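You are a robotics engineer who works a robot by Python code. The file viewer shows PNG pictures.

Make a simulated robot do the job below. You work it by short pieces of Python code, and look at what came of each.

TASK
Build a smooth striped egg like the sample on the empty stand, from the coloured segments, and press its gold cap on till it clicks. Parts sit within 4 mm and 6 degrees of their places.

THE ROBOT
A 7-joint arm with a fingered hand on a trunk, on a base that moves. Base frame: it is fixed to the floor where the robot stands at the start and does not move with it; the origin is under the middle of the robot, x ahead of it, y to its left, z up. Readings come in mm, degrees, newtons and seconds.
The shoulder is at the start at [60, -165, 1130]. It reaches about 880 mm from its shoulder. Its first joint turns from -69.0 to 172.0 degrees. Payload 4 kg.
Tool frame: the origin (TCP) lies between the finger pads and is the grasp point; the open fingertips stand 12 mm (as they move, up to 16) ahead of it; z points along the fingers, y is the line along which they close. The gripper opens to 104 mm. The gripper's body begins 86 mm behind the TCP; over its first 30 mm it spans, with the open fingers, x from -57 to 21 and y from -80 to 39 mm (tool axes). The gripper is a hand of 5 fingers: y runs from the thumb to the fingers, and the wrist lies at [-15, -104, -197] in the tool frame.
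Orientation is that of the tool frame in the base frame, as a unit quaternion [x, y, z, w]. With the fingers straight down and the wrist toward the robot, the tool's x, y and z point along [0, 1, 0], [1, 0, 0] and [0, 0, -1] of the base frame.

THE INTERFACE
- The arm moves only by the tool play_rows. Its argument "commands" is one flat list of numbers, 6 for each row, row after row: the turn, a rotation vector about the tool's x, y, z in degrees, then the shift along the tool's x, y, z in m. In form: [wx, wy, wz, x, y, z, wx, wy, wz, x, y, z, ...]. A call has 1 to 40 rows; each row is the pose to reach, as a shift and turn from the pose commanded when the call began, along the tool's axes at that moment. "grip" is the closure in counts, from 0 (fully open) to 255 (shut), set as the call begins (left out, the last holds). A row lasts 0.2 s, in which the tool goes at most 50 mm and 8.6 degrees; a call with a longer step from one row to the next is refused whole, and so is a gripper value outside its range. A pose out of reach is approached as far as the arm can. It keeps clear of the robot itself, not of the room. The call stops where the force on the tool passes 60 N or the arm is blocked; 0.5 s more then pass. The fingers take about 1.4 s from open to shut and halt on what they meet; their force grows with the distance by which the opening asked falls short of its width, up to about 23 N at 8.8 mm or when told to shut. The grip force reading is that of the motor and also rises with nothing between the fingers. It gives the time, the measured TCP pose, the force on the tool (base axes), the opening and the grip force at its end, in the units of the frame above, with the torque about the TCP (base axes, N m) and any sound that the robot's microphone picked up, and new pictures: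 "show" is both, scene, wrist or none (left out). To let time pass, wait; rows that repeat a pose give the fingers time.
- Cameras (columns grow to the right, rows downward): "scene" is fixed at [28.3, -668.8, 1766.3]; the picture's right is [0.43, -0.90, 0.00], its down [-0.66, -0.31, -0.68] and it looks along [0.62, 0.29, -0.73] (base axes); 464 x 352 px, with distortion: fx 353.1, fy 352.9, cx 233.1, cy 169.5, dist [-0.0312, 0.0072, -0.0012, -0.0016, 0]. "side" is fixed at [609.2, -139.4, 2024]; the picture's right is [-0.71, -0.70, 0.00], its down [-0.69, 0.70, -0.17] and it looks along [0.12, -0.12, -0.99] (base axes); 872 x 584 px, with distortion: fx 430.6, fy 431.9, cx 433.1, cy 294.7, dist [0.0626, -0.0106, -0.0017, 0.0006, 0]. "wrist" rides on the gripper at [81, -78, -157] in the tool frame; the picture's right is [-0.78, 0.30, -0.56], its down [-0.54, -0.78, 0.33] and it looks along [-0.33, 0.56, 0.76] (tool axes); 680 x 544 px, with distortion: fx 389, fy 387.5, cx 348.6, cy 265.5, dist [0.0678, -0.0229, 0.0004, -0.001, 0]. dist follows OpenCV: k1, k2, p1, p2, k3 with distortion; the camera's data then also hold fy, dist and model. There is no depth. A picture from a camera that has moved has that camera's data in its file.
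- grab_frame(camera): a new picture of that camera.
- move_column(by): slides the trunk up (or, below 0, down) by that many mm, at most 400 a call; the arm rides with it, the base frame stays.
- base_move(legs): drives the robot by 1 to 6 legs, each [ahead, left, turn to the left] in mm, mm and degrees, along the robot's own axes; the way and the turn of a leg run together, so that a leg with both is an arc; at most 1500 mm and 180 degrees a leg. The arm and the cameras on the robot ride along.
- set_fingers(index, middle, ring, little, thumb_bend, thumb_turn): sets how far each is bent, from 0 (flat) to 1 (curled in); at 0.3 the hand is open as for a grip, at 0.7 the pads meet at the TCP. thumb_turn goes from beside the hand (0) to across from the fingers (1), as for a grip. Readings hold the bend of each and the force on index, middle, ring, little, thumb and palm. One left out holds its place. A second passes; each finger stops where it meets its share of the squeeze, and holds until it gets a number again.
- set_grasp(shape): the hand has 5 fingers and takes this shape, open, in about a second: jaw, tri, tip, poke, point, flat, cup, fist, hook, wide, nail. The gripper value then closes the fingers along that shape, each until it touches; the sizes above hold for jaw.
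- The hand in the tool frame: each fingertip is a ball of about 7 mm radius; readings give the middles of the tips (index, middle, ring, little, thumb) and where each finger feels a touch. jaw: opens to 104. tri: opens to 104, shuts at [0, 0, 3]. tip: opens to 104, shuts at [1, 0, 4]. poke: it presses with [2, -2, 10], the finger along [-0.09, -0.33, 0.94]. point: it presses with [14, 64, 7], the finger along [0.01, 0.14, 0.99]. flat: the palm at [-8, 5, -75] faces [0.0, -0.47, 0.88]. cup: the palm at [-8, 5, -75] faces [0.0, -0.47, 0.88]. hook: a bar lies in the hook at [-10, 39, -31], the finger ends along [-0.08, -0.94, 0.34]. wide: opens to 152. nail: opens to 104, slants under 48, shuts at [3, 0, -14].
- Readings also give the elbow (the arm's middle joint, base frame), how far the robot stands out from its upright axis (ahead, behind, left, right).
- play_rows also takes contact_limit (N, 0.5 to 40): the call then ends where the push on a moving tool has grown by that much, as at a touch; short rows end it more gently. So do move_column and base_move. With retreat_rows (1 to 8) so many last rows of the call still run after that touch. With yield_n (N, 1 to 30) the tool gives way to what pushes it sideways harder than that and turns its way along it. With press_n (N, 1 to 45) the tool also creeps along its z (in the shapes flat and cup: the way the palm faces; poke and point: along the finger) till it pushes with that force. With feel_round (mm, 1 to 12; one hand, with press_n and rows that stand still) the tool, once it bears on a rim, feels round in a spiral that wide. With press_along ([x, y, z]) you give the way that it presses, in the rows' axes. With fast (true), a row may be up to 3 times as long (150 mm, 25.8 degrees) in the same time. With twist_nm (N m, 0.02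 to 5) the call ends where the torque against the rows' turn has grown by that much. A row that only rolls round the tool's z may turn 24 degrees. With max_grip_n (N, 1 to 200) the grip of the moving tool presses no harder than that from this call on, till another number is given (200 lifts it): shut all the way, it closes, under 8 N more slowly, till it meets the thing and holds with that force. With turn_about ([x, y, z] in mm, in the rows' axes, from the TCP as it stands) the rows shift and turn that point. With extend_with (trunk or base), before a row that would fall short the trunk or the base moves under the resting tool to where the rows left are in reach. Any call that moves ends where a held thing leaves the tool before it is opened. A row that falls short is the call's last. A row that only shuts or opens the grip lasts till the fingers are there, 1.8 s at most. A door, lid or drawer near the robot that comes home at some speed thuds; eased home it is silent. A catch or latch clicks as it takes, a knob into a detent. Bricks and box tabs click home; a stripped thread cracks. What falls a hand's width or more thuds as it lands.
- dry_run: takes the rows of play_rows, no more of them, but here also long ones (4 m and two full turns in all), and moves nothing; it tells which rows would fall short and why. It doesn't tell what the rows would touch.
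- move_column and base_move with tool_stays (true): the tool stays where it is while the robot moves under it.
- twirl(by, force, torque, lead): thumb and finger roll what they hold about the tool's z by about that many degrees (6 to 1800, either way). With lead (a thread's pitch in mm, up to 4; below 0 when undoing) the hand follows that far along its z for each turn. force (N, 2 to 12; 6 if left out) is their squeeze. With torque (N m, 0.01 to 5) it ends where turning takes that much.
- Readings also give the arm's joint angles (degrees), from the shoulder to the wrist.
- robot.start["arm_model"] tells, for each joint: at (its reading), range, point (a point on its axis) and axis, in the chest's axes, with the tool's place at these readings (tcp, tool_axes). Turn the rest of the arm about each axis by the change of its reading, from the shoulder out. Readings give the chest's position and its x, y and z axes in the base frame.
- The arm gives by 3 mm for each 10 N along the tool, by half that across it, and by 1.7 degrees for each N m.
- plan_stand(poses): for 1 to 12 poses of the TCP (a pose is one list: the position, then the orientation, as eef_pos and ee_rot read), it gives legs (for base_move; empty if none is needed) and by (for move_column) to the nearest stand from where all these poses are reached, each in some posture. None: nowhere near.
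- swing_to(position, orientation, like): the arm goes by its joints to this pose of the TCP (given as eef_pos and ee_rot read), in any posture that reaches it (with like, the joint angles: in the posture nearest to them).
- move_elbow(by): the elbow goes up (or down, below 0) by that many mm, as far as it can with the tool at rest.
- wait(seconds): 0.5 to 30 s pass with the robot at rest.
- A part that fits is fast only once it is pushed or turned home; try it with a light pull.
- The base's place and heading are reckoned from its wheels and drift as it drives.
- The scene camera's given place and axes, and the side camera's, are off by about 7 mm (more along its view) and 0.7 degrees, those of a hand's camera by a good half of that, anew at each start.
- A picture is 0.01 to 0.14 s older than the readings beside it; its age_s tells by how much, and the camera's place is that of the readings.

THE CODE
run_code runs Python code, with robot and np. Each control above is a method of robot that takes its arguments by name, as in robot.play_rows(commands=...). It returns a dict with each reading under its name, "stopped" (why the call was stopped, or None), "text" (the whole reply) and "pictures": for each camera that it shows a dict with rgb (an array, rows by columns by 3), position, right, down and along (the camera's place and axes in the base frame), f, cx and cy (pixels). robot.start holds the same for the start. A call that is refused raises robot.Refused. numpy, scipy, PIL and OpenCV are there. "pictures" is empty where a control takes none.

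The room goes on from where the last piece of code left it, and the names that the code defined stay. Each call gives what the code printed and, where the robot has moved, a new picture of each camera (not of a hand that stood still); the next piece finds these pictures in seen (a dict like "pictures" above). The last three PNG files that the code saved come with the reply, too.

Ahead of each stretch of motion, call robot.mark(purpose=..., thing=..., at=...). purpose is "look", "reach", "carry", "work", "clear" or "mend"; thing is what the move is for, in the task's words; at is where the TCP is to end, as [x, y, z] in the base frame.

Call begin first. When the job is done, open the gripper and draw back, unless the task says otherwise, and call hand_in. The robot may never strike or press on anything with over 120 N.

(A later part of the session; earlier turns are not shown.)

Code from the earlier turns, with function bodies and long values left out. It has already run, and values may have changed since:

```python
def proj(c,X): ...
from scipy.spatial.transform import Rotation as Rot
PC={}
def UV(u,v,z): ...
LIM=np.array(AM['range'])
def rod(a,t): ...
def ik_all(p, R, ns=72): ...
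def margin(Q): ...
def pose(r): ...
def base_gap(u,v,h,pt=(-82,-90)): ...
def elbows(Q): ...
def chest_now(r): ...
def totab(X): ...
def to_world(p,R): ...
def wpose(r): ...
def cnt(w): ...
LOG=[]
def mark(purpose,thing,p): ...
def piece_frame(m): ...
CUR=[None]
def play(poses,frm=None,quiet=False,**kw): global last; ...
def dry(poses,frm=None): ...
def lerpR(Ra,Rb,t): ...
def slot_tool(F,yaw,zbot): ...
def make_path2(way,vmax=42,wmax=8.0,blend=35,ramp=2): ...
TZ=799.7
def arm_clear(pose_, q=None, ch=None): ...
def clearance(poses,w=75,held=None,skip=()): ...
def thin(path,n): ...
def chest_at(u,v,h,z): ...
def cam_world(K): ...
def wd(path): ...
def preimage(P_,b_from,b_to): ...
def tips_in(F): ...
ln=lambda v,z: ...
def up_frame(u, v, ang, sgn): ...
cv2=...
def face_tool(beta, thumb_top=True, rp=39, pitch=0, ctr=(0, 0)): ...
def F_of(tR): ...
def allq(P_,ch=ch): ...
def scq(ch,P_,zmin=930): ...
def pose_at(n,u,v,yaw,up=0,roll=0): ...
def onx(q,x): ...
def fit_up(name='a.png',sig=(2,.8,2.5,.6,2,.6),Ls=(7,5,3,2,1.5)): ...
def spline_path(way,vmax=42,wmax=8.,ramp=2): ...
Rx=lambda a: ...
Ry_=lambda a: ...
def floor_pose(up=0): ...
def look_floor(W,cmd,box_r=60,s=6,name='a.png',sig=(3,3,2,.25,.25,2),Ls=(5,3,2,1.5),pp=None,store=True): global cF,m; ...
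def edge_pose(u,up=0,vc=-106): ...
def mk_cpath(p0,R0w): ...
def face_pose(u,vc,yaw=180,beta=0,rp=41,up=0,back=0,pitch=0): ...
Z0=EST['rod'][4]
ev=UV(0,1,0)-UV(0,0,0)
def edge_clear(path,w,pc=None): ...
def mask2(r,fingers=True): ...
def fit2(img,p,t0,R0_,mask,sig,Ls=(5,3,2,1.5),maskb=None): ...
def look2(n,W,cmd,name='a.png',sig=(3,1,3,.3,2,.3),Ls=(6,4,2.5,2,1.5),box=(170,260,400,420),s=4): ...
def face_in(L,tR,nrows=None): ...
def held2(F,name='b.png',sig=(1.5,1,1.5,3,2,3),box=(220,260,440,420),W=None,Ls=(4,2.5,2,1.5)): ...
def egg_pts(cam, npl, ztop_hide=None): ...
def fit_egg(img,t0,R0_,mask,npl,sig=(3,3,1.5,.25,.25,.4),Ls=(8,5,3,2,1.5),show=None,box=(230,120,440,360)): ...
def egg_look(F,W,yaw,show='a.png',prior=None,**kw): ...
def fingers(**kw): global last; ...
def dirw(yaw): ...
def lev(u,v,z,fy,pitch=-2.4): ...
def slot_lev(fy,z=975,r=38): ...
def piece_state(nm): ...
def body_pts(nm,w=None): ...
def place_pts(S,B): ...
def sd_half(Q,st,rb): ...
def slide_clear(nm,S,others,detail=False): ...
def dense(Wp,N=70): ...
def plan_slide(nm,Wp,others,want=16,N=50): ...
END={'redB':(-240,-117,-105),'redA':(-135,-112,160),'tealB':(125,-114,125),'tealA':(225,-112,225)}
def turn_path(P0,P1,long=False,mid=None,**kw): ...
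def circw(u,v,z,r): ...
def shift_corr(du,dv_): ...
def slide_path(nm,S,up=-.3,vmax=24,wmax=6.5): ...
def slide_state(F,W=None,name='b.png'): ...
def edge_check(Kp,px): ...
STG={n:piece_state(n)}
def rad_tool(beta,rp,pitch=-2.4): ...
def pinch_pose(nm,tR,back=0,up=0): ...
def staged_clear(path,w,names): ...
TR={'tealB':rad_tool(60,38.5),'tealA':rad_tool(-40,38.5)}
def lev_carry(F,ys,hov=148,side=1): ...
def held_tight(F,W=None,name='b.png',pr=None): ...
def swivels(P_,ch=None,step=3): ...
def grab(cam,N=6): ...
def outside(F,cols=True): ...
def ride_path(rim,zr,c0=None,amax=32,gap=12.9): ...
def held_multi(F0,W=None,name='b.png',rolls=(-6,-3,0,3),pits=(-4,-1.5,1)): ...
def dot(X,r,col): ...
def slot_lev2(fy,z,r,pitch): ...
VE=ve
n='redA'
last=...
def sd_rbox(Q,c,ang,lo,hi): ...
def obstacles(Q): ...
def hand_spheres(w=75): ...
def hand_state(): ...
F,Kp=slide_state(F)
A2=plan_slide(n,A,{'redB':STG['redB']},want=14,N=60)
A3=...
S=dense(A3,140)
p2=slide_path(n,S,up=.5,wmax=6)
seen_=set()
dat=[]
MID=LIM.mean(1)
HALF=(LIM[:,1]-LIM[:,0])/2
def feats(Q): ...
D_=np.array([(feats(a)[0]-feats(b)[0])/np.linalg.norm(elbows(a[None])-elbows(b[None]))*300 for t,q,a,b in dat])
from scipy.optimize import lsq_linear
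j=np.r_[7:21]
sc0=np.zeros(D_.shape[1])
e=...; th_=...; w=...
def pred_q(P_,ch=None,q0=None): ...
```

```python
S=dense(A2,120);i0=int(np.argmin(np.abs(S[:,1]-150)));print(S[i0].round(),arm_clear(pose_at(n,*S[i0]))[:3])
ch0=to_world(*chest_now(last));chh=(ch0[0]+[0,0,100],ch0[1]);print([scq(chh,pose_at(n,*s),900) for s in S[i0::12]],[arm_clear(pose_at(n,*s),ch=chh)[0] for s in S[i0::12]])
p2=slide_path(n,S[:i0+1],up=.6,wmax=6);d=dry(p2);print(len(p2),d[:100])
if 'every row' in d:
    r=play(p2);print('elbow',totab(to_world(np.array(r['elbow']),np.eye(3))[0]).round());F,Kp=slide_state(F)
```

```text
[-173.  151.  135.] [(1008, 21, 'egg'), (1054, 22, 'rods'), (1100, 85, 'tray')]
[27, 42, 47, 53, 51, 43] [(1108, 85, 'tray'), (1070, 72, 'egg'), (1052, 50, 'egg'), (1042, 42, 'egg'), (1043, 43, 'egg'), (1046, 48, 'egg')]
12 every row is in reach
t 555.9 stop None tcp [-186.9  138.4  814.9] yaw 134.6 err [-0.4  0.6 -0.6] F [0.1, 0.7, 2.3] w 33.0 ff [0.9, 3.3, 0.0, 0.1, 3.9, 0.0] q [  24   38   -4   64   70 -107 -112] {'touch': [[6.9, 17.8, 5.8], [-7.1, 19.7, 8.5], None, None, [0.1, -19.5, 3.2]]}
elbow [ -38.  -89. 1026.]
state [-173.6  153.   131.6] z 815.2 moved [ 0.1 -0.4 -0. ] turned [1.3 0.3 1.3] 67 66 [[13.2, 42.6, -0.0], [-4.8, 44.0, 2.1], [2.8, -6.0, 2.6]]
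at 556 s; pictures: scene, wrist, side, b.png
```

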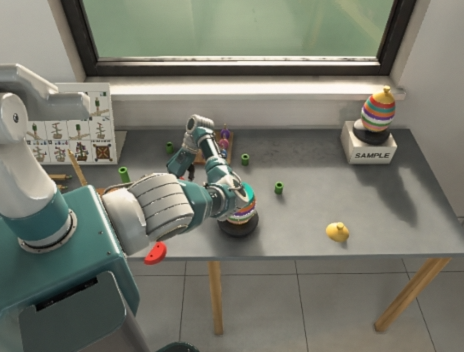

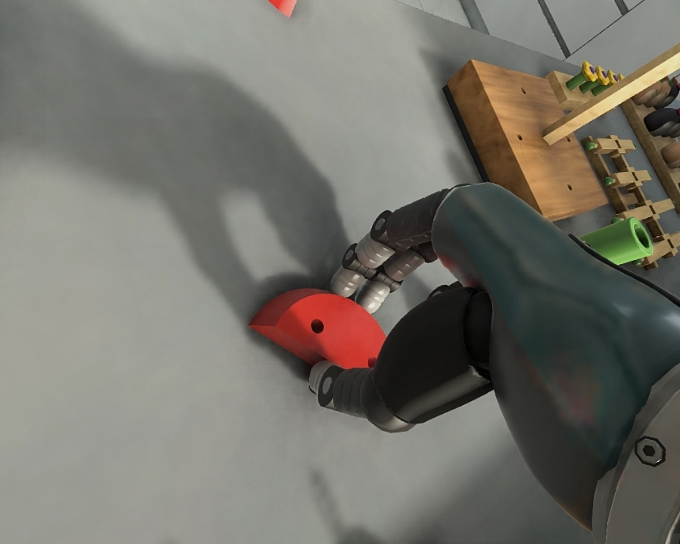

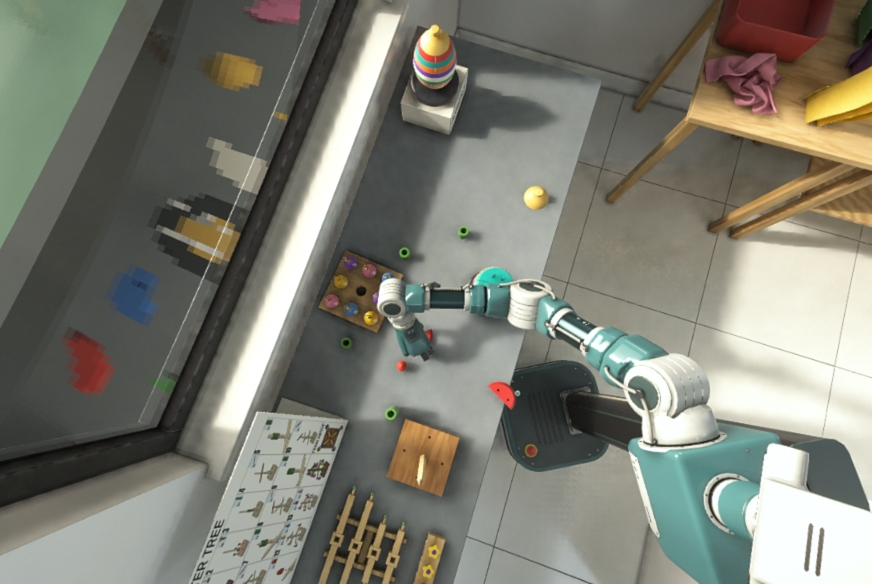

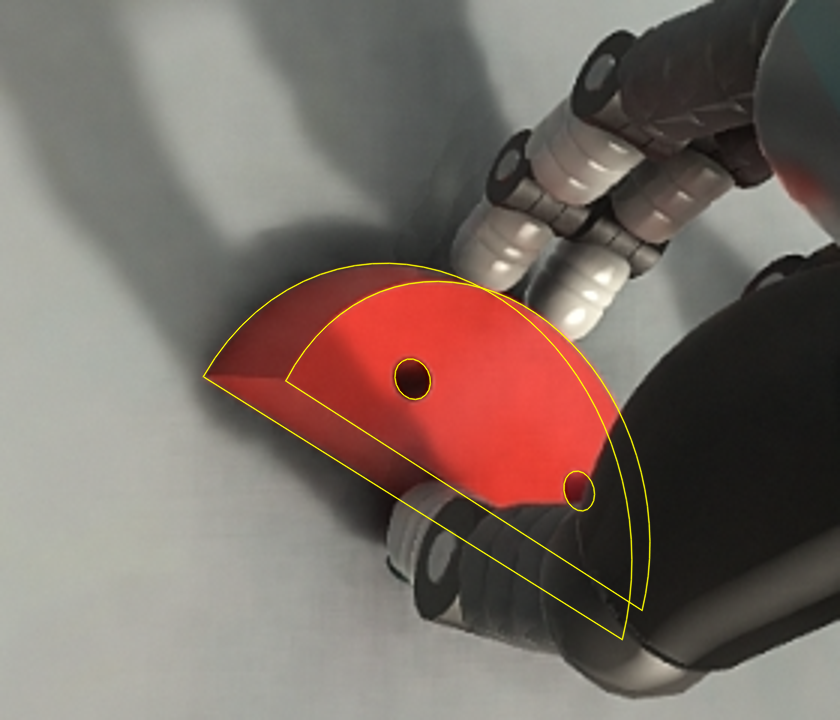

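```python
c0=CUR[0];r=robot.move_column(by=100,tool_stays=True);last=r;LOG.append(r);CUR[0]=None
print(r['stopped'],r['time'],totab(wpose(r)[0]).round(1),r['force'],r['finger forces'],r['chest position'],r['joint angles'],'elbow',totab(to_world(np.array(r['elbow']),np.eye(3))[0]).round(),[k for k in r if 'reach' in k])
F,Kp=slide_state(F)
```

```text
None 557.9 [-187.7  139.3  814.5] [-1.0, 0.0, 3.1] [1.2, 3.9, 0.0, 0.0, 3.6, 0.0] [129.2, -351.3, 1366.2] [29.0, 32.1, -9.2, 40.9, 64.7, -95.3, -127.4] elbow [ -84.  -74. 1123.] []
state [-174.5  153.8  131.9] z 814.6 moved [ 0.1  0.1 -0.2] turned [-0.2 -0.3 -0.4] 66 65 [[12.8, 42.6, 0.3], [-5.1, 44.1, 3.0], [2.8, -6.1, 2.8]]
at 558 s; pictures: scene, wrist, side, b.png
```

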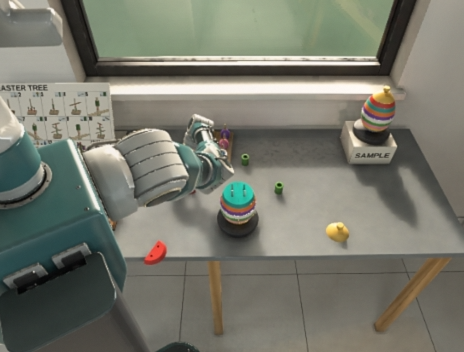

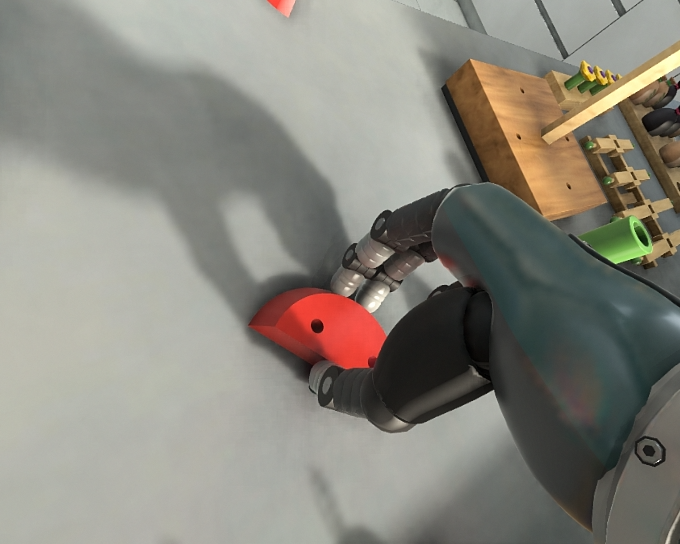

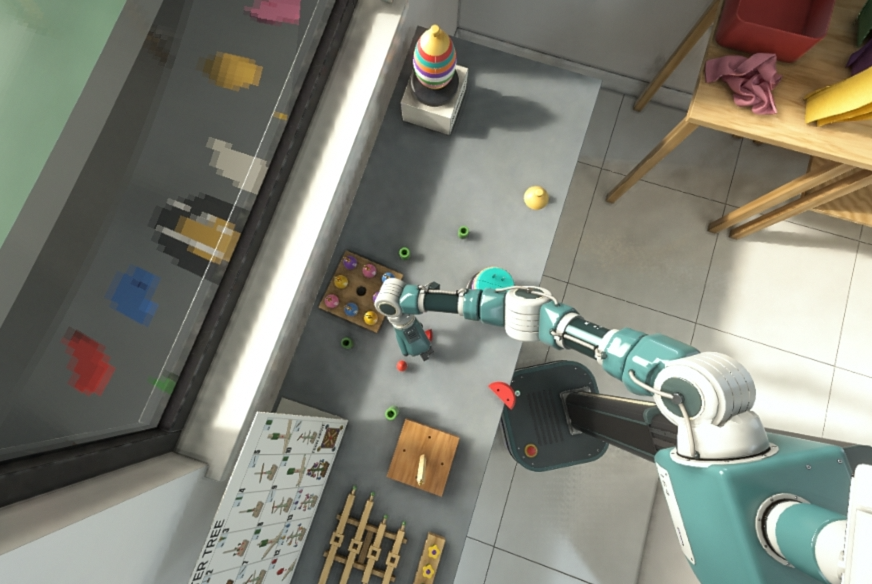

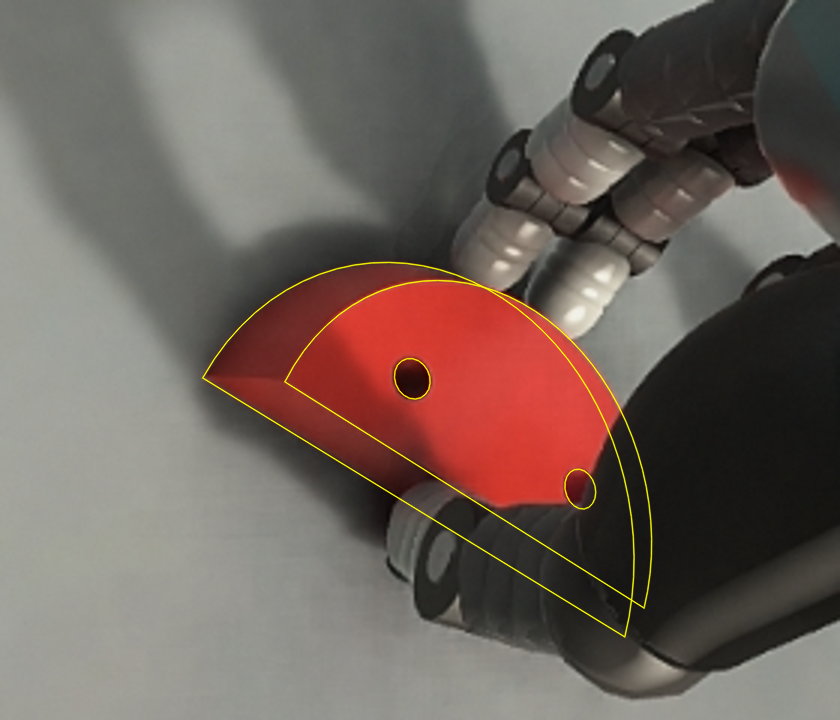

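```python
h0=hand_state();off=piece_state(n)-h0;print('offset',off.round(1))
pre=np.array([-150,VE+40,155.]);A4=np.array([h0,(-169,70,141),(-162,-20,148),pre]);S=dense(A4,80)
print(slide_clear(n,np.vstack([S,[pre+[-9,-20,0]]]),{'redB':STG['redB']},True))
p3=slide_path(n,S,up=.6,wmax=6);d=dry(p3);print(len(p3),d[:100])
if 'every row' in d:
    r=play(p3);print('elbow',totab(to_world(np.array(r['elbow']),np.eye(3))[0]).round());F,Kp=slide_state(F)
```

```text
offset [-0.   1.6 -2.5]
{'rods': (14.3, 57, 20), 'egg': (17.2, 53, 20), 'redB': (18.1, 80, 35)}
13 every row is in reach
t 561.1 stop None tcp [-156.1 -111.7  816.3] yaw 155.0 err [-0.4 -2.1  0.8] F [0.9, -0.2, 1.9] w 34.2 ff [0.4, 3.4, 0.1, 0.0, 3.6, 0.1] q [ -19   37   -4   99   68  -95 -119] {'touch': [[6.9, 16.8, 5.6], [-5.5, 18.9, 9.7], None, None, [0.1, -20.5, 3.3]]}
elbow [  54. -260. 1103.]
state [-148.9  -94.1  149.8] z 815.5 moved [0.2 0.1 0.5] turned [1.2 0.2 2.6] 64 60 [[14.2, 40.5, -0.8], [-2.8, 43.5, -0.1], [2.3, -6.3, 2.5]]
at 561 s; pictures: scene, wrist, side, b.png
```

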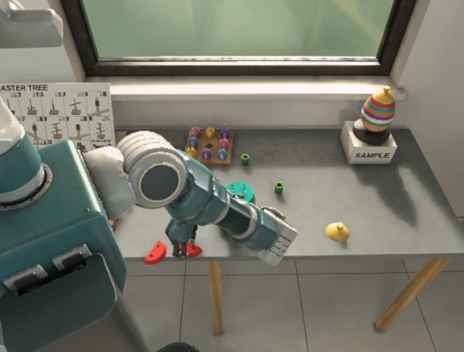

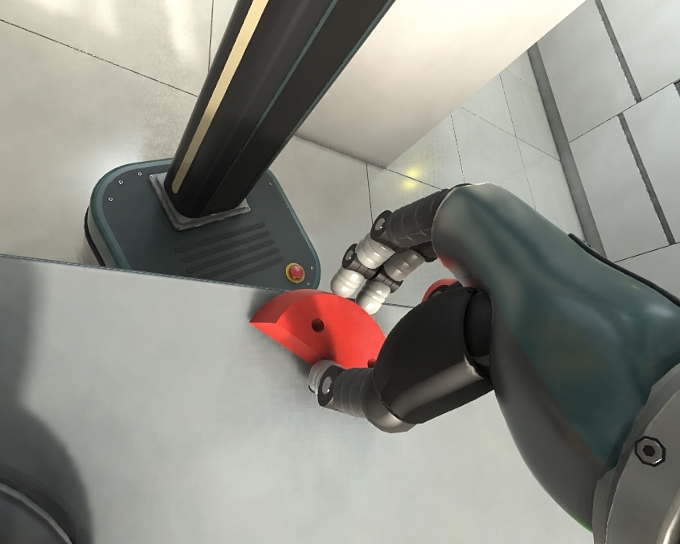

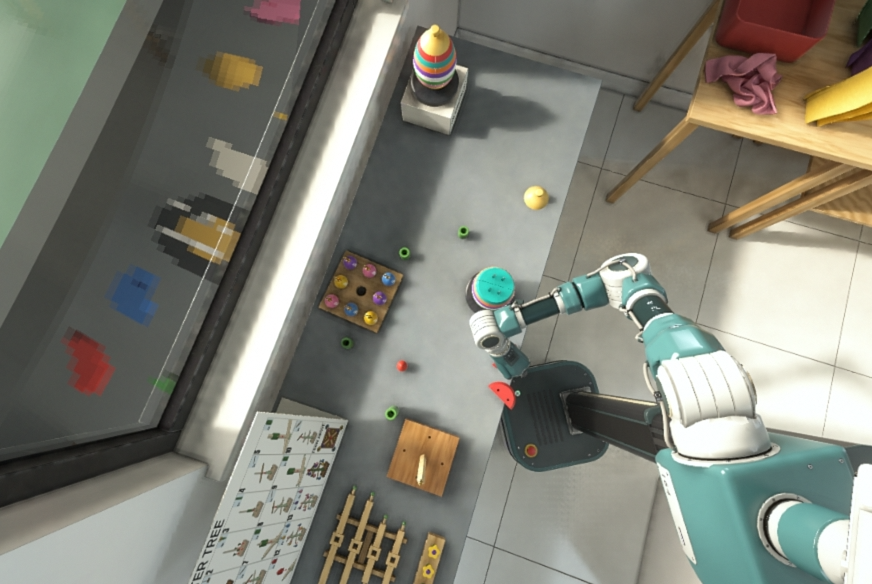

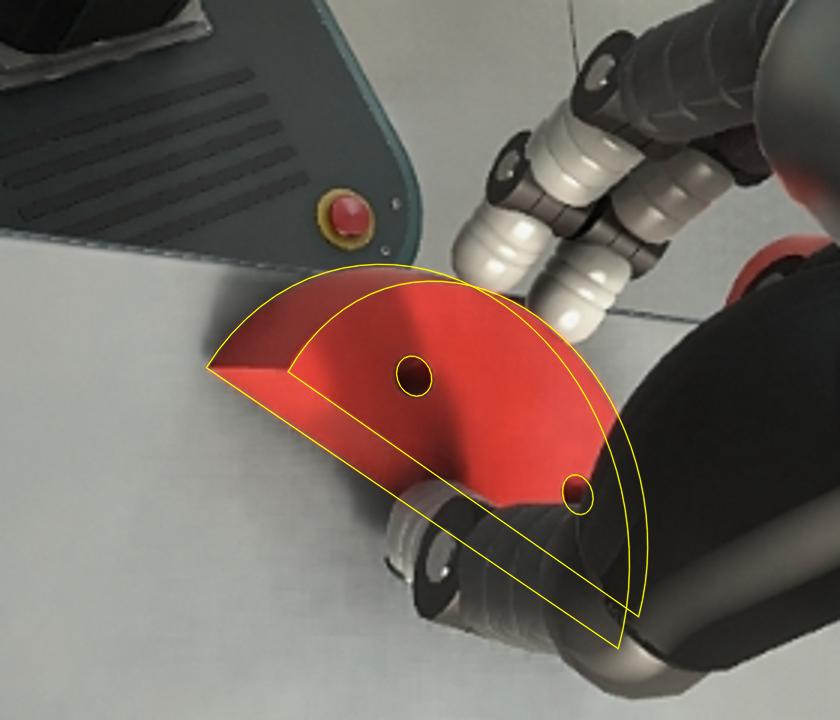

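```python
c0=CUR[0];r=play([(c0[0]-[0,0,1],c0[1])]*2,grip=cnt(43));F,Kp=slide_state(F);W=Kp[0]
def edge_px(W,pts,L=4):
    g=cv2.GaussianBlur(W['rgb'].astype(np.float32).sum(2),(0,0),.6);out=[]
    for x,y in pts:
        col=g[y-L:y+L+1,x-1:x+2].mean(1);dcol=np.diff(col);i=np.argmax(dcol);out.append((x,y-L+i+.5))
    return out
px=edge_px(W,[(10,258),(60,263),(150,273),(240,284),(400,306)]);print(px);ve,mi=edge_check(Kp,px)
```

```text
t 561.9 stop None tcp [-156.2 -111.9  815. ] yaw 155.0 err [-0.6 -2.1  0.5] F [0.9, 0.0, -0.9] w 39.0 ff [0.1, 0.0, 0.0, 0.0, 0.0, 0.0] q [ -18   37   -4   99   68  -95 -119] {}
state [-149.   -93.3  150.6] z 814.0 moved [-0.1 -0.8  0.8] turned [-3.1 -0.1 -0.8] 70 68 [[14.2, 43.8, 0.4], [-4.2, 46.2, 2.3], [2.5, -9.2, 1.1]]
[(10, np.float64(257.5)), (60, np.float64(262.5)), (150, np.float64(274.5)), (240, np.float64(285.5)), (400, np.float64(305.5))]
edge v [[-24.3, -133.6], [-38.1, -134.0], [-68.0, -133.6], [-106.3, -133.6], [-208.2, -133.6]] centre inside 40.4 mass inside 25.4
at 562 s; pictures: scene, wrist, side, b.png
```

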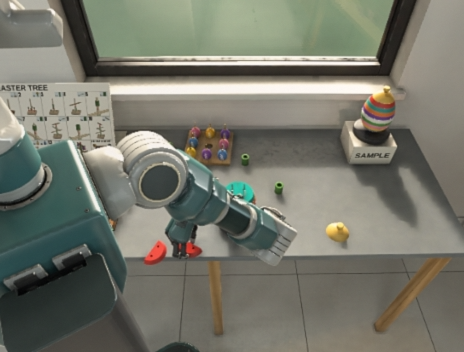

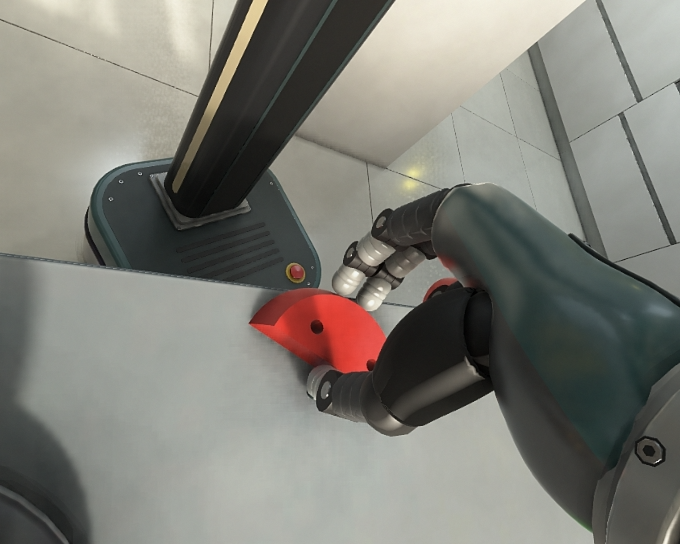

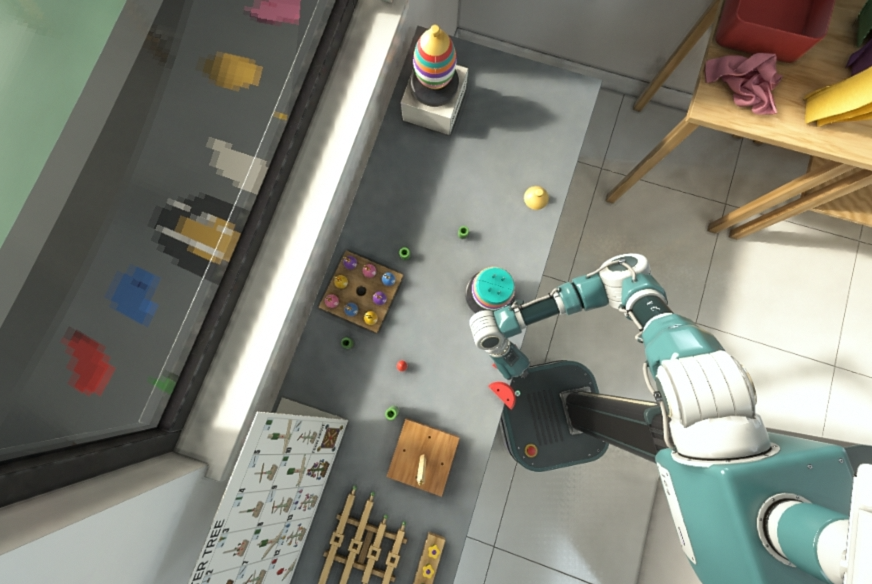

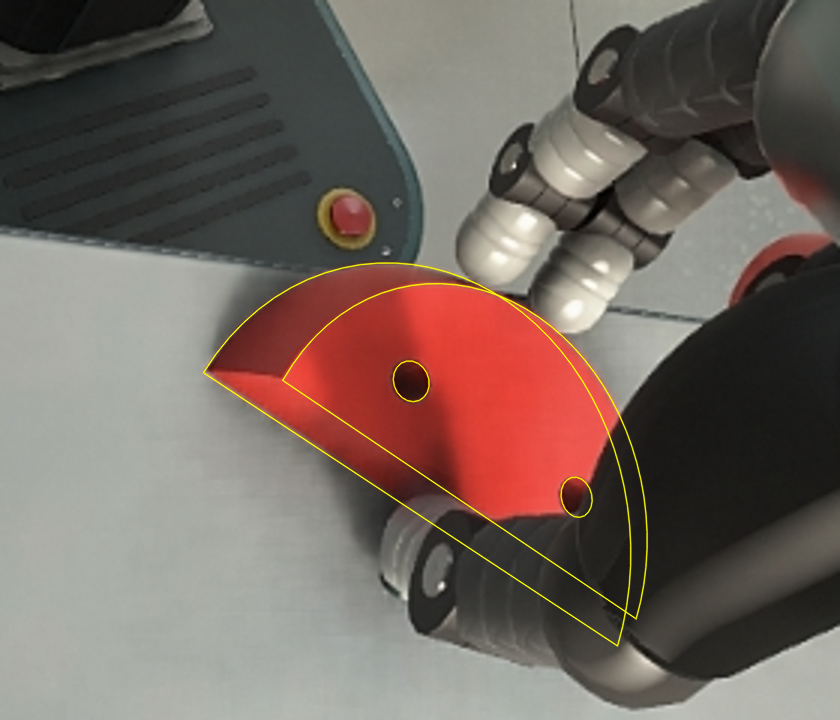

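```python
c0=CUR[0];Rp=piece_frame(PC[n]['m']);seq=[(-2,1.8),(-2.3,6),(-2.3,12),(-2.3,18),(-2.3,22.5),(-2.3,24.3)]
mark('carry','red segment',c0[0]+Rp@[-2.3,24.3,0]);r=play([(c0[0]+Rp@[a,b,0],c0[1]) for a,b in seq]);F,Kp=slide_state(F);W=Kp[0]
q=proj(cam_world(Kp),np.array([UV(u,VE,TZ) for u in(-30,-50,-75,-100)])).round().astype(int);px=edge_px(W,[tuple(a) for a in q if 3<a[0]<240]);print(px);ve,mi=edge_check(Kp,px)
```

```text
t 564.2 stop None tcp [-171.2 -131.3  813.7] yaw 155.0 err [-0.5 -0.8 -0.8] F [-0.9, 0.0, -0.2] w 42.9 ff [0.0, 0.0, 0.0, 0.0, 0.0, 0.0] q [ -20   36   -5  102   66  -94 -117] {}
state [-160.5 -111.7  153.3] z 813.4 moved [ 2.8 -1.9 -1.2] turned [-0.   0.2 -2.7] 85 79 [[10.0, 50.1, 3.0], [-8.4, 51.6, 3.4], [-1.2, -7.6, 2.7]]
[(np.int64(38), np.float64(312.5)), (np.int64(122), np.float64(317.5)), (np.int64(191), np.float64(321.5))]
edge v [[-50.1, -132.9], [-75.0, -132.9], [-100.0, -133.0]] centre inside 21.3 mass inside 5.9
at 564 s; pictures: scene, wrist, side, b.png
```

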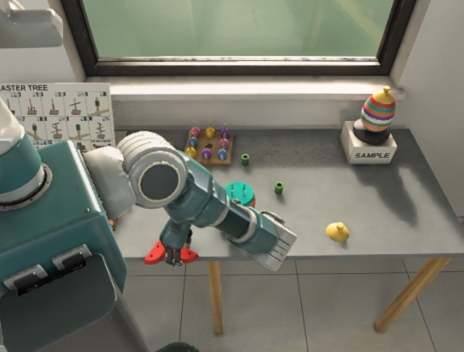

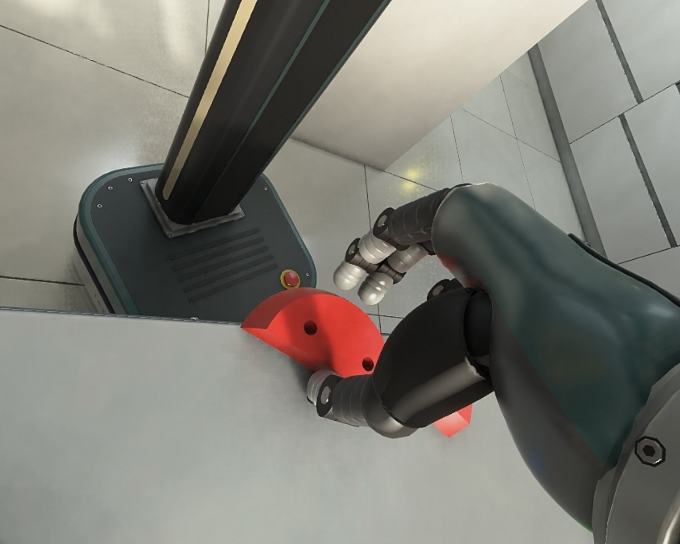

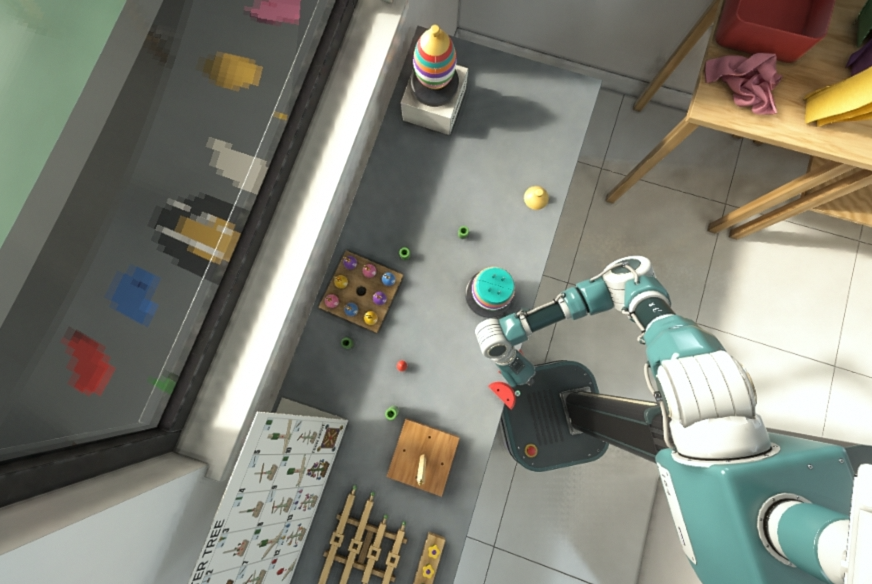

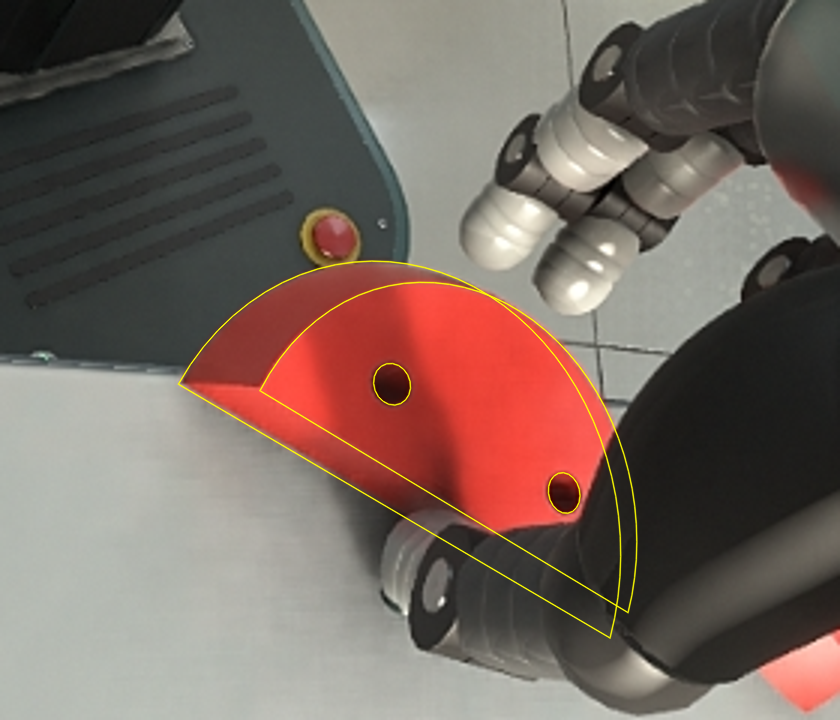

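```python
STG['redA']=piece_state(n);VE=-133.2
TR['redB']=rad_tool(-61,33.3);TR['redA']=rad_tool(27,33.3)
c0=CUR[0];Pb=pinch_pose('redB',TR['redB'],42);bk=-PC[n]['m']*2.5
way=[c0,(c0[0]+bk+[0,0,8],c0[1]),(c0[0]+bk+[0,0,38],c0[1]),(UV(-205,-200,862),lerpR(c0[1],Pb[1],.3)),(UV(-250,-208,825),lerpR(c0[1],Pb[1],.75)),Pb]
path=make_path2(way,blend=[4,14,60,60]);d=dry(path);ch0=to_world(*chest_now(last))
sc_=staged_clear(path,43,('redA','redB'));print(len(path),d[:300],sc_,wd(path),[scq(ch0,P_,860) for P_ in path[::2]])
for k,y in(('redB',0),('redA',180)):
    P_=slot_tool(F_of(TR[k]),y,Z0+146);print(k,totab(P_[0]).round());swivels(P_,step=5)
```

```text
15 every row is in reach [3, 26, 32, 39, 45, 51, 55, 50, 46, 42, 39, 35, 31, 26, 24] [442, 415, 375, 341, 317, 306, 307, 318, 334, 356, 382, 409, 439, 459, 469] [40, 26, 14, 12, 17, 27, 38, 39]
redB [ 31.  15. 989.]
([94, -200, 1160], [166, 130, -144, 57, 86, -118, 50], -2, 'los', 106, 'cam', 106)
([139, -145, 1303], [-27, 81, -16, 57, 145, -88, 36], 18, 'los', 106, 'cam', 106)
redA [ 15. -35. 989.]
([148, -446, 1315], [97, 147, -146, 119, 142, -7, 85], 0, 'los', 106, 'cam', 106)
([182, -329, 1386], [79, 126, -150, 119, -97, -24, -23], -2, 'los', 106, 'cam', 106)
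([120, -107, 1403], [-33, 101, -70, 119, -75, -67, -19], 25, 'los', 106, 'cam', 106)
([169, -214, 1412], [52, 108, -139, 119, -85, -46, -23], 7, 'los', 106, 'cam', 106)
at 564 s; pictures: scene, wrist, side
```

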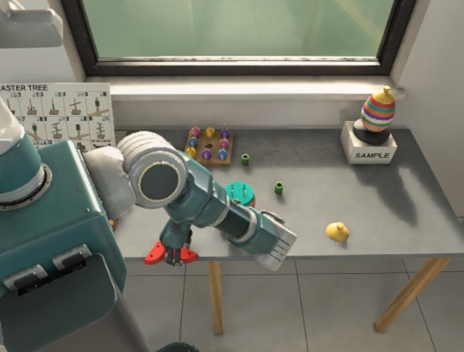

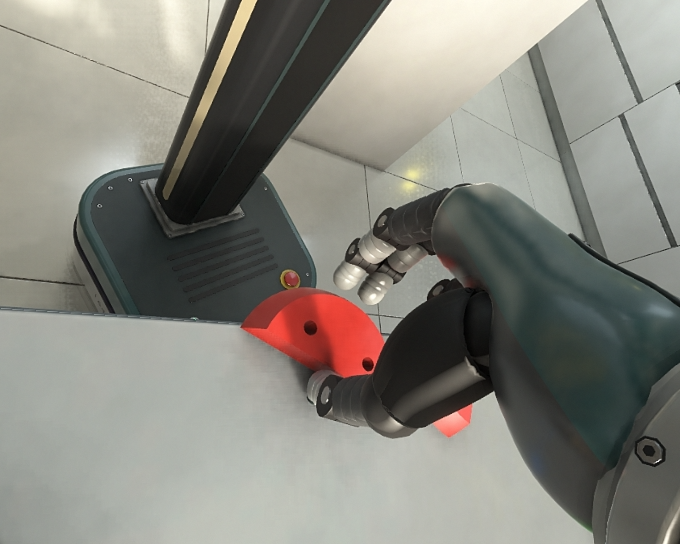

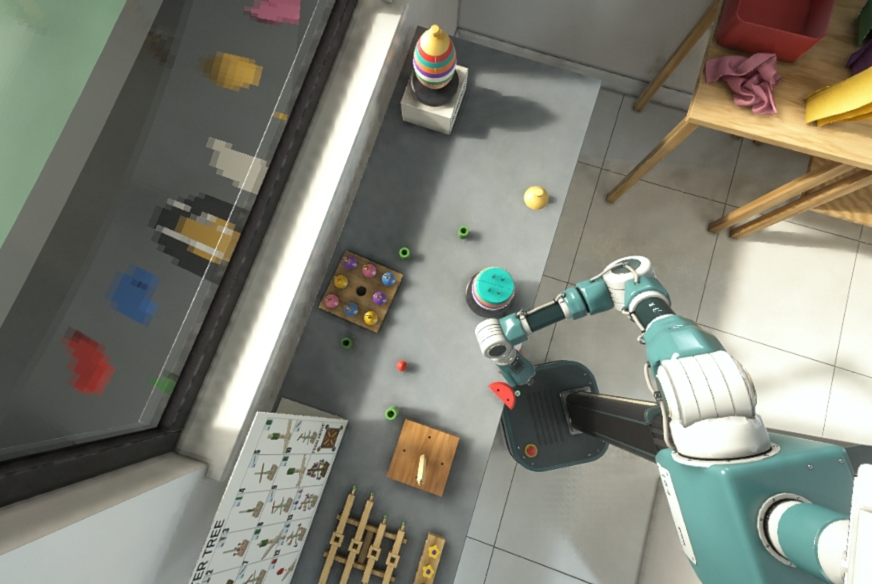

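```python
def pitched(P_,deg,ctr=None):
    # dips the hand's nose about the tool's x axis, round the given point
    R=P_[1]@rod(np.array([1.,0,0]),np.radians(-deg));dR=R@P_[1].T;ctr=P_[0] if ctr is None else ctr;return ctr+dR@(P_[0]-ctr),R
def far_way(c0,Ps):
    return [c0,(c0[0]+[0,0,50],c0[1]),lev(-130,-150,975,212,-5),lev(35,-85,1012,255,-9),(Ps[0]+[0,0,16],Ps[1]),Ps]
Pe=pinch_pose('redB',TR['redB']);Ps=pitched(slot_tool(F_of(TR['redB']),0,Z0+153),10);print((Ps[1][:,2]).round(2))
pf=make_path2(far_way(Pe,Ps),blend=[30,90,60,12]);out=-Ps[1][:,2]*[1,1,0]
tail=[(Ps[0]-[0,0,17],Ps[1]),(Ps[0]+out*35-[0,0,35],Ps[1])]
print(len(pf),dry(thin(path,8)+[Pe]+pf+tail)[:600])
for P_ in pf[::2]+tail: print(totab(P_[0]).round(),wd([P_]),allq(P_,ch0))
```

```text
[-0.81  0.55 -0.21]
19 would fall short: row 30 (row 30: joint 1, 5 at its end (1 is at the shoulder); short by 40.0 mm and 0.0 degrees; another posture of the arm reaches the last pose; with extend_with the robot looks for a place from which the rows are in reach)
[-265. -153.  820.] [451] [(40, [-24, 25, -54, 101, -60, -75, -73]), (40, [-24, 25, -54, 101, 120, 75, 107])]
[-239. -153.  879.] [382] [(27, [-15, 41, -72, 116, -52, -87, -71]), (27, [-15, 41, -72, 116, 128, 87, 109])]
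[-178. -151.  932.] [319] [(14, [24, 59, -127, 129, -50, -96, -54]), (14, [24, 59, -127, 129, 130, 96, 126])]
[-114. -140.  972.] [306] [(12, [-1, 87, -104, 132, -72, -68, -53]), (12, [-1, 87, -104, 132, 108, 68, 127])]
[ -53. -120.  992.] [347] [(20, [121, 75, 126, 124, -89, -67, -33]), (20, [121, 75, 126, 124, 91, 67, 147])]
[   4.  -96. 1005.] [412] [(34, [-20, 108, -85, 110, -118, -57, -13]), (19, [-46, 10, 67, 110, -90, 93, -88])]
[  33.  -67. 1012.] [467] [(32, [138, 68, 114, 97, -128, -64, -7]), (24, [56, 116, -123, 97, -5, 48, -145])]
[  33.  -33. 1012.] [505] [(20, [131, 66, 126, 87, -141, -66, 0]), (30, [53, 108, -113, 87, -16, 58, -142])]
[  31.    2. 1012.] [544] [(19, [85, 103, -127, 76, 141, -74, 45]), (31, [58, 100, -109, 76, -29, 71, -140])]
[ 31.  15. 996.] [564] [(21, [-45, 67, 28, 70, 114, -91, 52]), (28, [61, 94, -112, 70, -31, 74, -143])]
[ 31.  15. 979.] [571] [(25, [-41, 67, 23, 67, 114, -90, 51]), (25, [-41, 67, 23, 67, -66, 90, -129])]
[ 61.  32. 961.] [608] [(29, [-26, 77, -9, 53, 131, -85, 38]), (29, [-26, 77, -9, 53, -49, 85, -142])]
at 564 s; pictures: scene, wrist, side
```

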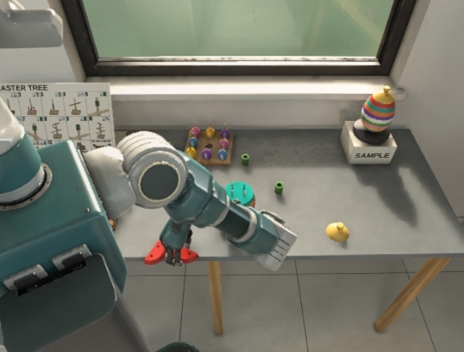

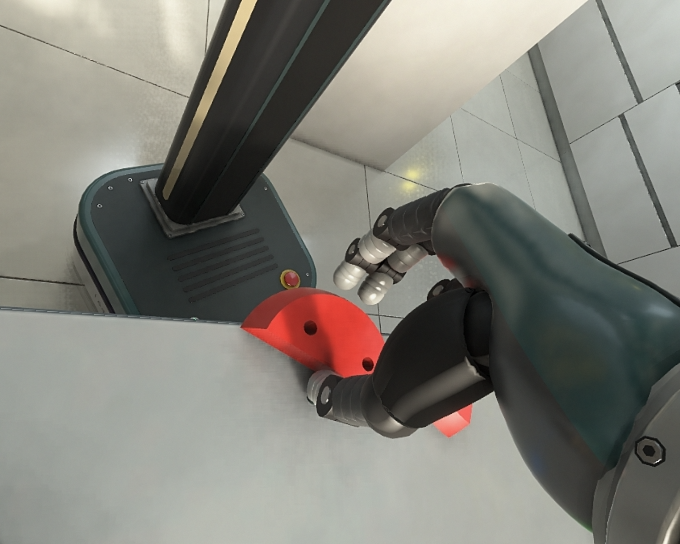

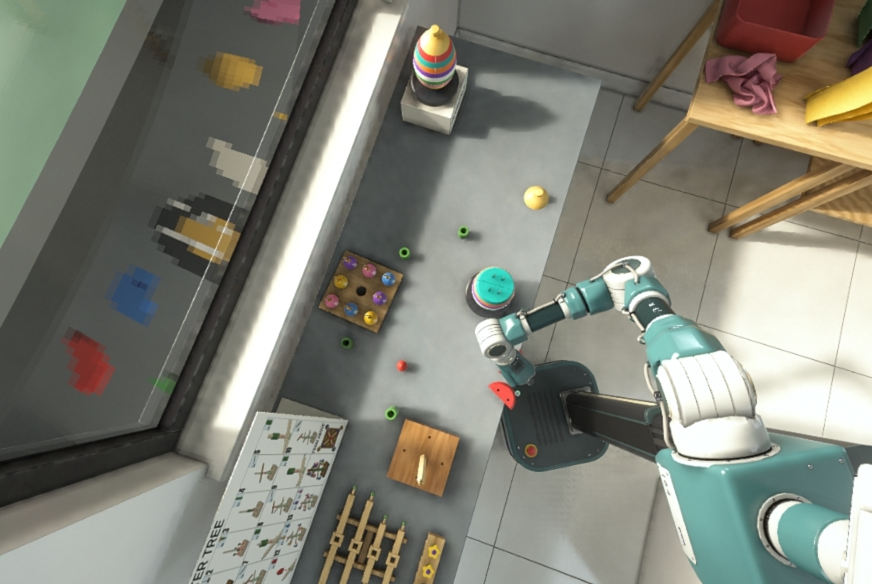

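```python
def track(poses,ch,q0=None,verbose=False):
    # best chain of postures without jumps (dynamic programming on the swivel); returns least margin and the chain
    Ls=[]
    for P_ in poses:
        Q=ik_all(ch[1].T@(P_[0]-ch[0]),ch[1].T@P_[1],36)
        if not len(Q): return -99,None
        Q=Q[(margin(Q)>0)&(Q[:,2]<25)&(Q[:,2]>-125)&(Q[:,0]<110)&(Q[:,1]<95)]
        if not len(Q): return -98,None
        Ls.append(Q)
    sc=lambda Q:np.minimum(np.minimum(margin(Q),Q[:,3]-15),np.abs(Q[:,5])+5)
    V=sc(Ls[0]);V[Ls[0][:,5]>0]=-99;back=[]
    for a,b in zip(Ls[:-1],Ls[1:]):
        M=np.where(np.abs(a[:,None]-b[None]).max(2)<42,V[:,None],-99);back.append(M.argmax(0));V=np.minimum(M.max(0),sc(b))
    i=V.argmax();chain=[Ls[-1][i]]
    for k in range(len(back)-1,-1,-1): i=back[k][i];chain.append(Ls[k][i])
    return int(V.max()),np.array(chain[::-1]).round().astype(int)
seq=[lev(-60,-170,990,200,-4),lev(-15,-135,1005,222,-6),lev(20,-100,1010,243,-8),lev(35,-60,1010,262,-10),lev(33,-20,1010,282,-11),Ps]+tail
res=[]
for u in(-60,20,100,180,260):
  for v in(-580,-520,-460,-400):
    for h in(0,15,30,45,60):
      if base_gap(u,v,h)<40: continue
      chz=chest_at(u,v,h,1366);m_,chain=track(seq,chz)
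      if m_>10: res.append((m_,(u,v,h),chain[[0,5,7]].tolist(),[scq(chz,P_,860) for P_ in(pinch_pose('redA',TR['redA']),pinch_pose('redA',TR['redA'],42))]))
res.sort(key=lambda a:-a[0])
for a in res[:14]: print(a)
```

```text
at 564 s; pictures: none, as the robot has not moved
```

```python
for B in[(180,-520,20),(180,-400,20),(0,-540,30),(300,-400,20)]:
    chz=chest_at(*B,1366);print(B)
    for P_ in(seq[1],seq[3],Ps,tail[1]):
        Q=ik_all(chz[1].T@(P_[0]-chz[0]),chz[1].T@P_[1],18);Q=Q[(margin(Q)>0)&(Q[:,2]<25)&(Q[:,2]>-125)&(Q[:,0]<110)&(Q[:,1]<120)&(Q[:,5]<0)]
        print('  ',Q.round().astype(int).tolist())
```

```text
(180, -520, 20)
   [[71, 23, -124, 125, 2, -78, -73], [54, 30, -105, 125, -3, -78, -92], [34, 32, -85, 125, -7, -76, -110], [15, 27, -65, 125, -10, -73, -129], [-1, 18, -49, 125, -13, -70, -148], [-13, 5, -36, 125, -14, -65, -167]]
   [[2, 1, 1, 114, 38, -92, 127], [4, -15, 13, 114, 26, -101, 112], [70, 55, -107, 114, 54, -23, -167], [20, 46, -44, 114, 59, -52, 162], [8, 32, -25, 114, 54, -67, 151], [3, 17, -11, 114, 47, -80, 139]]
   [[31, 5, 2, 72, 46, -108, 90], [33, -6, 18, 72, 26, -115, 79], [74, 40, -105, 72, 132, -52, 90], [60, 40, -79, 72, 112, -63, 98], [46, 35, -54, 72, 95, -74, 101], [37, 27, -33, 72, 79, -87, 101], [32, 17, -15, 72, 63, -98, 97]]
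   [[32, 9, 2, 64, 47, -104, 83], [33, -2, 19, 64, 27, -111, 74], [71, 39, -106, 64, 137, -55, 81], [58, 39, -80, 64, 116, -63, 89], [46, 35, -56, 64, 98, -74, 92], [37, 28, -34, 64, 81, -85, 92], [33, 19, -15, 64, 65, -95, 89]]
(180, -400, 20)
   [[-51, -20, -33, 129, -25, -43, 163], [58, 11, -125, 129, -4, -100, -72], [42, 19, -111, 129, -14, -97, -90], [24, 23, -95, 129, -23, -91, -108], [5, 22, -78, 129, -30, -83, -124], [-13, 16, -63, 129, -34, -73, -140], [-27, 6, -50, 129, -35, -62, -157]]
   [[-18, -2, -6, 132, 32, -88, 128], [-19, -20, 4, 132, 24, -97, 112], [61, 55, -109, 132, 17, -36, -136], [30, 55, -74, 132, 31, -43, -163], [-8, 32, -28, 132, 39, -66, 159], [-15, 15, -15, 132, 37, -77, 144]]
   [[12, 1, 1, 100, 45, -113, 98], [72, 49, -105, 100, 113, -39, 111], [49, 49, -75, 100, 97, -54, 117], [30, 42, -48, 100, 85, -70, 117], [19, 30, -28, 100, 73, -86, 114], [13, 16, -13, 100, 60, -100, 108]]
   [[11, 4, 4, 94, 46, -110, 91], [68, 50, -106, 94, 119, -39, 100], [46, 50, -75, 94, 101, -54, 107], [28, 43, -48, 94, 87, -69, 109], [17, 32, -27, 94, 75, -83, 106], [12, 18, -11, 94, 61, -97, 101]]
(0, -540, 30)
   [[-39, 1, 12, 139, 25, -56, 157], [-34, -16, 21, 139, 29, -65, 138], [48, 76, -114, 139, -27, -58, -81], [-18, 71, -42, 139, -20, -51, -102], [-37, 55, -16, 139, -8, -46, -127], [-42, 37, -4, 139, 5, -45, -154]]
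   [[-54, 79, 17, 114, 110, -27, 118], [-40, 63, 15, 114, 94, -44, 125], [-32, 48, 20, 114, 84, -61, 124], [-47, 111, -14, 114, -131, -17, 16], [-23, 96, -27, 114, 152, -13, 85]]
   [[16, 32, 17, 75, 65, -112, 81], [55, 71, -84, 75, 131, -65, 74], [26, 66, -41, 75, 113, -76, 81], [15, 55, -15, 75, 97, -88, 85], [14, 43, 3, 75, 82, -100, 85]]
   [[18, 35, 14, 64, 65, -108, 72], [54, 67, -87, 64, 136, -67, 65], [31, 64, -49, 64, 117, -76, 72], [20, 55, -22, 64, 100, -86, 75], [16, 45, -2, 64, 83, -97, 75]]
(300, -400, 20)
   [[-30, -20, -47, 111, -45, -54, -168], [59, -4, -116, 111, 7, -94, -75], [44, 1, -104, 111, -5, -94, -92], [29, 4, -91, 111, -16, -91, -109], [13, 2, -79, 111, -26, -85, -125], [-3, -3, -66, 111, -35, -76, -139], [-17, -10, -56, 111, -41, -66, -153]]
   [[-10, -11, -21, 120, 16, -83, 136], [79, 26, -122, 120, 14, -39, -108], [61, 33, -103, 120, 23, -45, -133], [41, 33, -81, 120, 28, -53, -155], [8, 17, -44, 120, 27, -70, 170], [-2, 4, -31, 120, 22, -77, 153]]
   [[19, -10, -7, 89, 35, -105, 101], [83, 26, -121, 89, 130, -28, 111], [69, 31, -99, 89, 106, -41, 123], [53, 30, -76, 89, 91, -55, 126], [39, 25, -55, 89, 77, -70, 124], [29, 15, -37, 89, 65, -83, 119], [22, 3, -21, 89, 51, -95, 112]]
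   [[18, -6, -4, 85, 37, -102, 96], [19, -19, 11, 85, 19, -109, 83], [80, 28, -123, 85, 137, -29, 99], [66, 33, -100, 85, 112, -40, 113], [51, 32, -77, 85, 94, -54, 117], [37, 27, -55, 85, 80, -68, 117], [27, 18, -36, 85, 67, -81, 112], [21, 6, -19, 85, 53, -93, 105]]
at 564 s; pictures: none, as the robot has not moved
```

```python
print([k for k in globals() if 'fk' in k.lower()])
AM=robot.start['arm_model']
def fk7(q):
    T=np.eye(4)
    for j in range(7):
        a=np.array(AM['axis'][j]);a/=np.linalg.norm(a);R=rod(a,np.radians(q[j]-AM['at'][j]));c=np.array(AM['point'][j]);M=np.eye(4);M[:3,:3]=R;M[:3,3]=c-R@c;T=T@M
    return T[:3,:3]@np.array(AM['tcp'])+T[:3,3],T[:3,:3]@np.array(AM['tool_axes']).T
def fkw(q,ch=None):
    ch=ch or to_world(*chest_now(last));a,R=fk7(q);return ch[0]+ch[1]@a,ch[1]@R
a,R=fkw(np.array(last['joint angles']));print((a-wpose(last)[0]).round(1),np.degrees(Rot.from_matrix(R.T@wpose(last)[1]).magnitude()).round(2))
def sols(P_,sign,ch=None):
    ch=ch or to_world(*chest_now(last));Q=ik_all(ch[1].T@(P_[0]-ch[0]),ch[1].T@P_[1],36);return Q[(margin(Q)>8)&(Q[:,5]*sign>0)&(Q[:,2]<40)&(Q[:,2]>-125)&(Q[:,0]<110)]
Pa=(Pe[0]+[0,0,130]-ev*10,Pe[1]);Pb2=(Ps[0]+out*45+[0,0,30],Ps[1])
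Qa=sols(Pa,-1);Qb=sols(Pb2,1);print(Qa.round().astype(int).tolist());print(Qb.round().astype(int).tolist())
Fb=F_of(TR['redB'])
for qa in Qa[::3]:
    for qb in Qb[::3]:
        sw=[fkw(qa+(qb-qa)*s) for s in np.linspace(0,1,30)];X=totab(np.array([a for a,_ in sw]));L=X[-1]-X[0];dev=np.linalg.norm(np.cross(X-X[0],L/np.linalg.norm(L)),axis=1).max()
        print(qa[[0,2]].round(),qb[[0,2]].round(),'dev',round(dev),'zmin',round(X[:,2].min()),'mid',X[15].round(),clearance(sw,11,(PC['redB'],Fb)))
```

```text
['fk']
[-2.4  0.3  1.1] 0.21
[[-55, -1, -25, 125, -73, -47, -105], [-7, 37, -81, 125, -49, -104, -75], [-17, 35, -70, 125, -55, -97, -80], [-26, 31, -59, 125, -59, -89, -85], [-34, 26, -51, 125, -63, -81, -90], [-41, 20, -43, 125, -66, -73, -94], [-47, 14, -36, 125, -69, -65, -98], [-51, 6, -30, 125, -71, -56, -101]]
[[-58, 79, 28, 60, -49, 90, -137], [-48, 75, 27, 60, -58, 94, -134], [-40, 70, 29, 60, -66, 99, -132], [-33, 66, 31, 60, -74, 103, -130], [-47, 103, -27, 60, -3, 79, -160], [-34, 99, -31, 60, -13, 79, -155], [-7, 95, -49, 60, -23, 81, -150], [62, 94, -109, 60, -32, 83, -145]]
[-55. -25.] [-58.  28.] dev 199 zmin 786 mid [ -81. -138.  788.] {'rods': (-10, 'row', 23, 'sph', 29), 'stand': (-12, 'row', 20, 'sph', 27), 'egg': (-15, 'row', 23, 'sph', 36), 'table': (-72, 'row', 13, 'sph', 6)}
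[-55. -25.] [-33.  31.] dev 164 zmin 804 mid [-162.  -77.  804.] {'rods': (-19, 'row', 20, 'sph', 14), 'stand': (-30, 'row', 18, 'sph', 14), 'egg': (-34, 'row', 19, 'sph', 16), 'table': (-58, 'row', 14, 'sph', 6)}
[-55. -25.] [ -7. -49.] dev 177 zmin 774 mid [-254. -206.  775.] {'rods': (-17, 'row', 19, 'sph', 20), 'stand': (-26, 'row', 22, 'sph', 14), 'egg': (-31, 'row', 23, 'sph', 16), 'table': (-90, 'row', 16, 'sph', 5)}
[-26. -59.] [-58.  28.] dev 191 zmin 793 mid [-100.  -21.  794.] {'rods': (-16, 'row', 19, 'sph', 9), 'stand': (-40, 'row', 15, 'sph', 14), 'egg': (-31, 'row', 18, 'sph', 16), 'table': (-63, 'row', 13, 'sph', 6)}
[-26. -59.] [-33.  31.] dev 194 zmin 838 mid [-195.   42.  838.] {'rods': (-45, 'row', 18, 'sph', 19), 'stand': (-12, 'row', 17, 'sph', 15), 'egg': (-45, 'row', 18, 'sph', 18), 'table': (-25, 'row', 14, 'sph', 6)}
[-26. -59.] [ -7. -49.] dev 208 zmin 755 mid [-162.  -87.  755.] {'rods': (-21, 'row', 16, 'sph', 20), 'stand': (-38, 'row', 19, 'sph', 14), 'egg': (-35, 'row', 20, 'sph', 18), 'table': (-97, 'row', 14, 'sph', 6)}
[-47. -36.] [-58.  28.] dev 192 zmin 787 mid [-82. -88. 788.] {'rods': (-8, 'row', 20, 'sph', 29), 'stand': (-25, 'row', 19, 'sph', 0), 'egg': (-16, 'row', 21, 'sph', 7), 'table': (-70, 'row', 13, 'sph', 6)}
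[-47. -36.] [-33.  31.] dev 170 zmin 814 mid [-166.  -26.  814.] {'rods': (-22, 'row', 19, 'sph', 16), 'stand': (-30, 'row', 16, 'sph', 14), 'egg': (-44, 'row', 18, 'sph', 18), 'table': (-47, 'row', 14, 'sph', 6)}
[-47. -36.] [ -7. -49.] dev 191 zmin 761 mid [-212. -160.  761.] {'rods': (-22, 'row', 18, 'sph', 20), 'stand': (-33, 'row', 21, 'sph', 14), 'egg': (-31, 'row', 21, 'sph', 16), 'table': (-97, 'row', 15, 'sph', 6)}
at 564 s; pictures: none, as the robot has not moved
```

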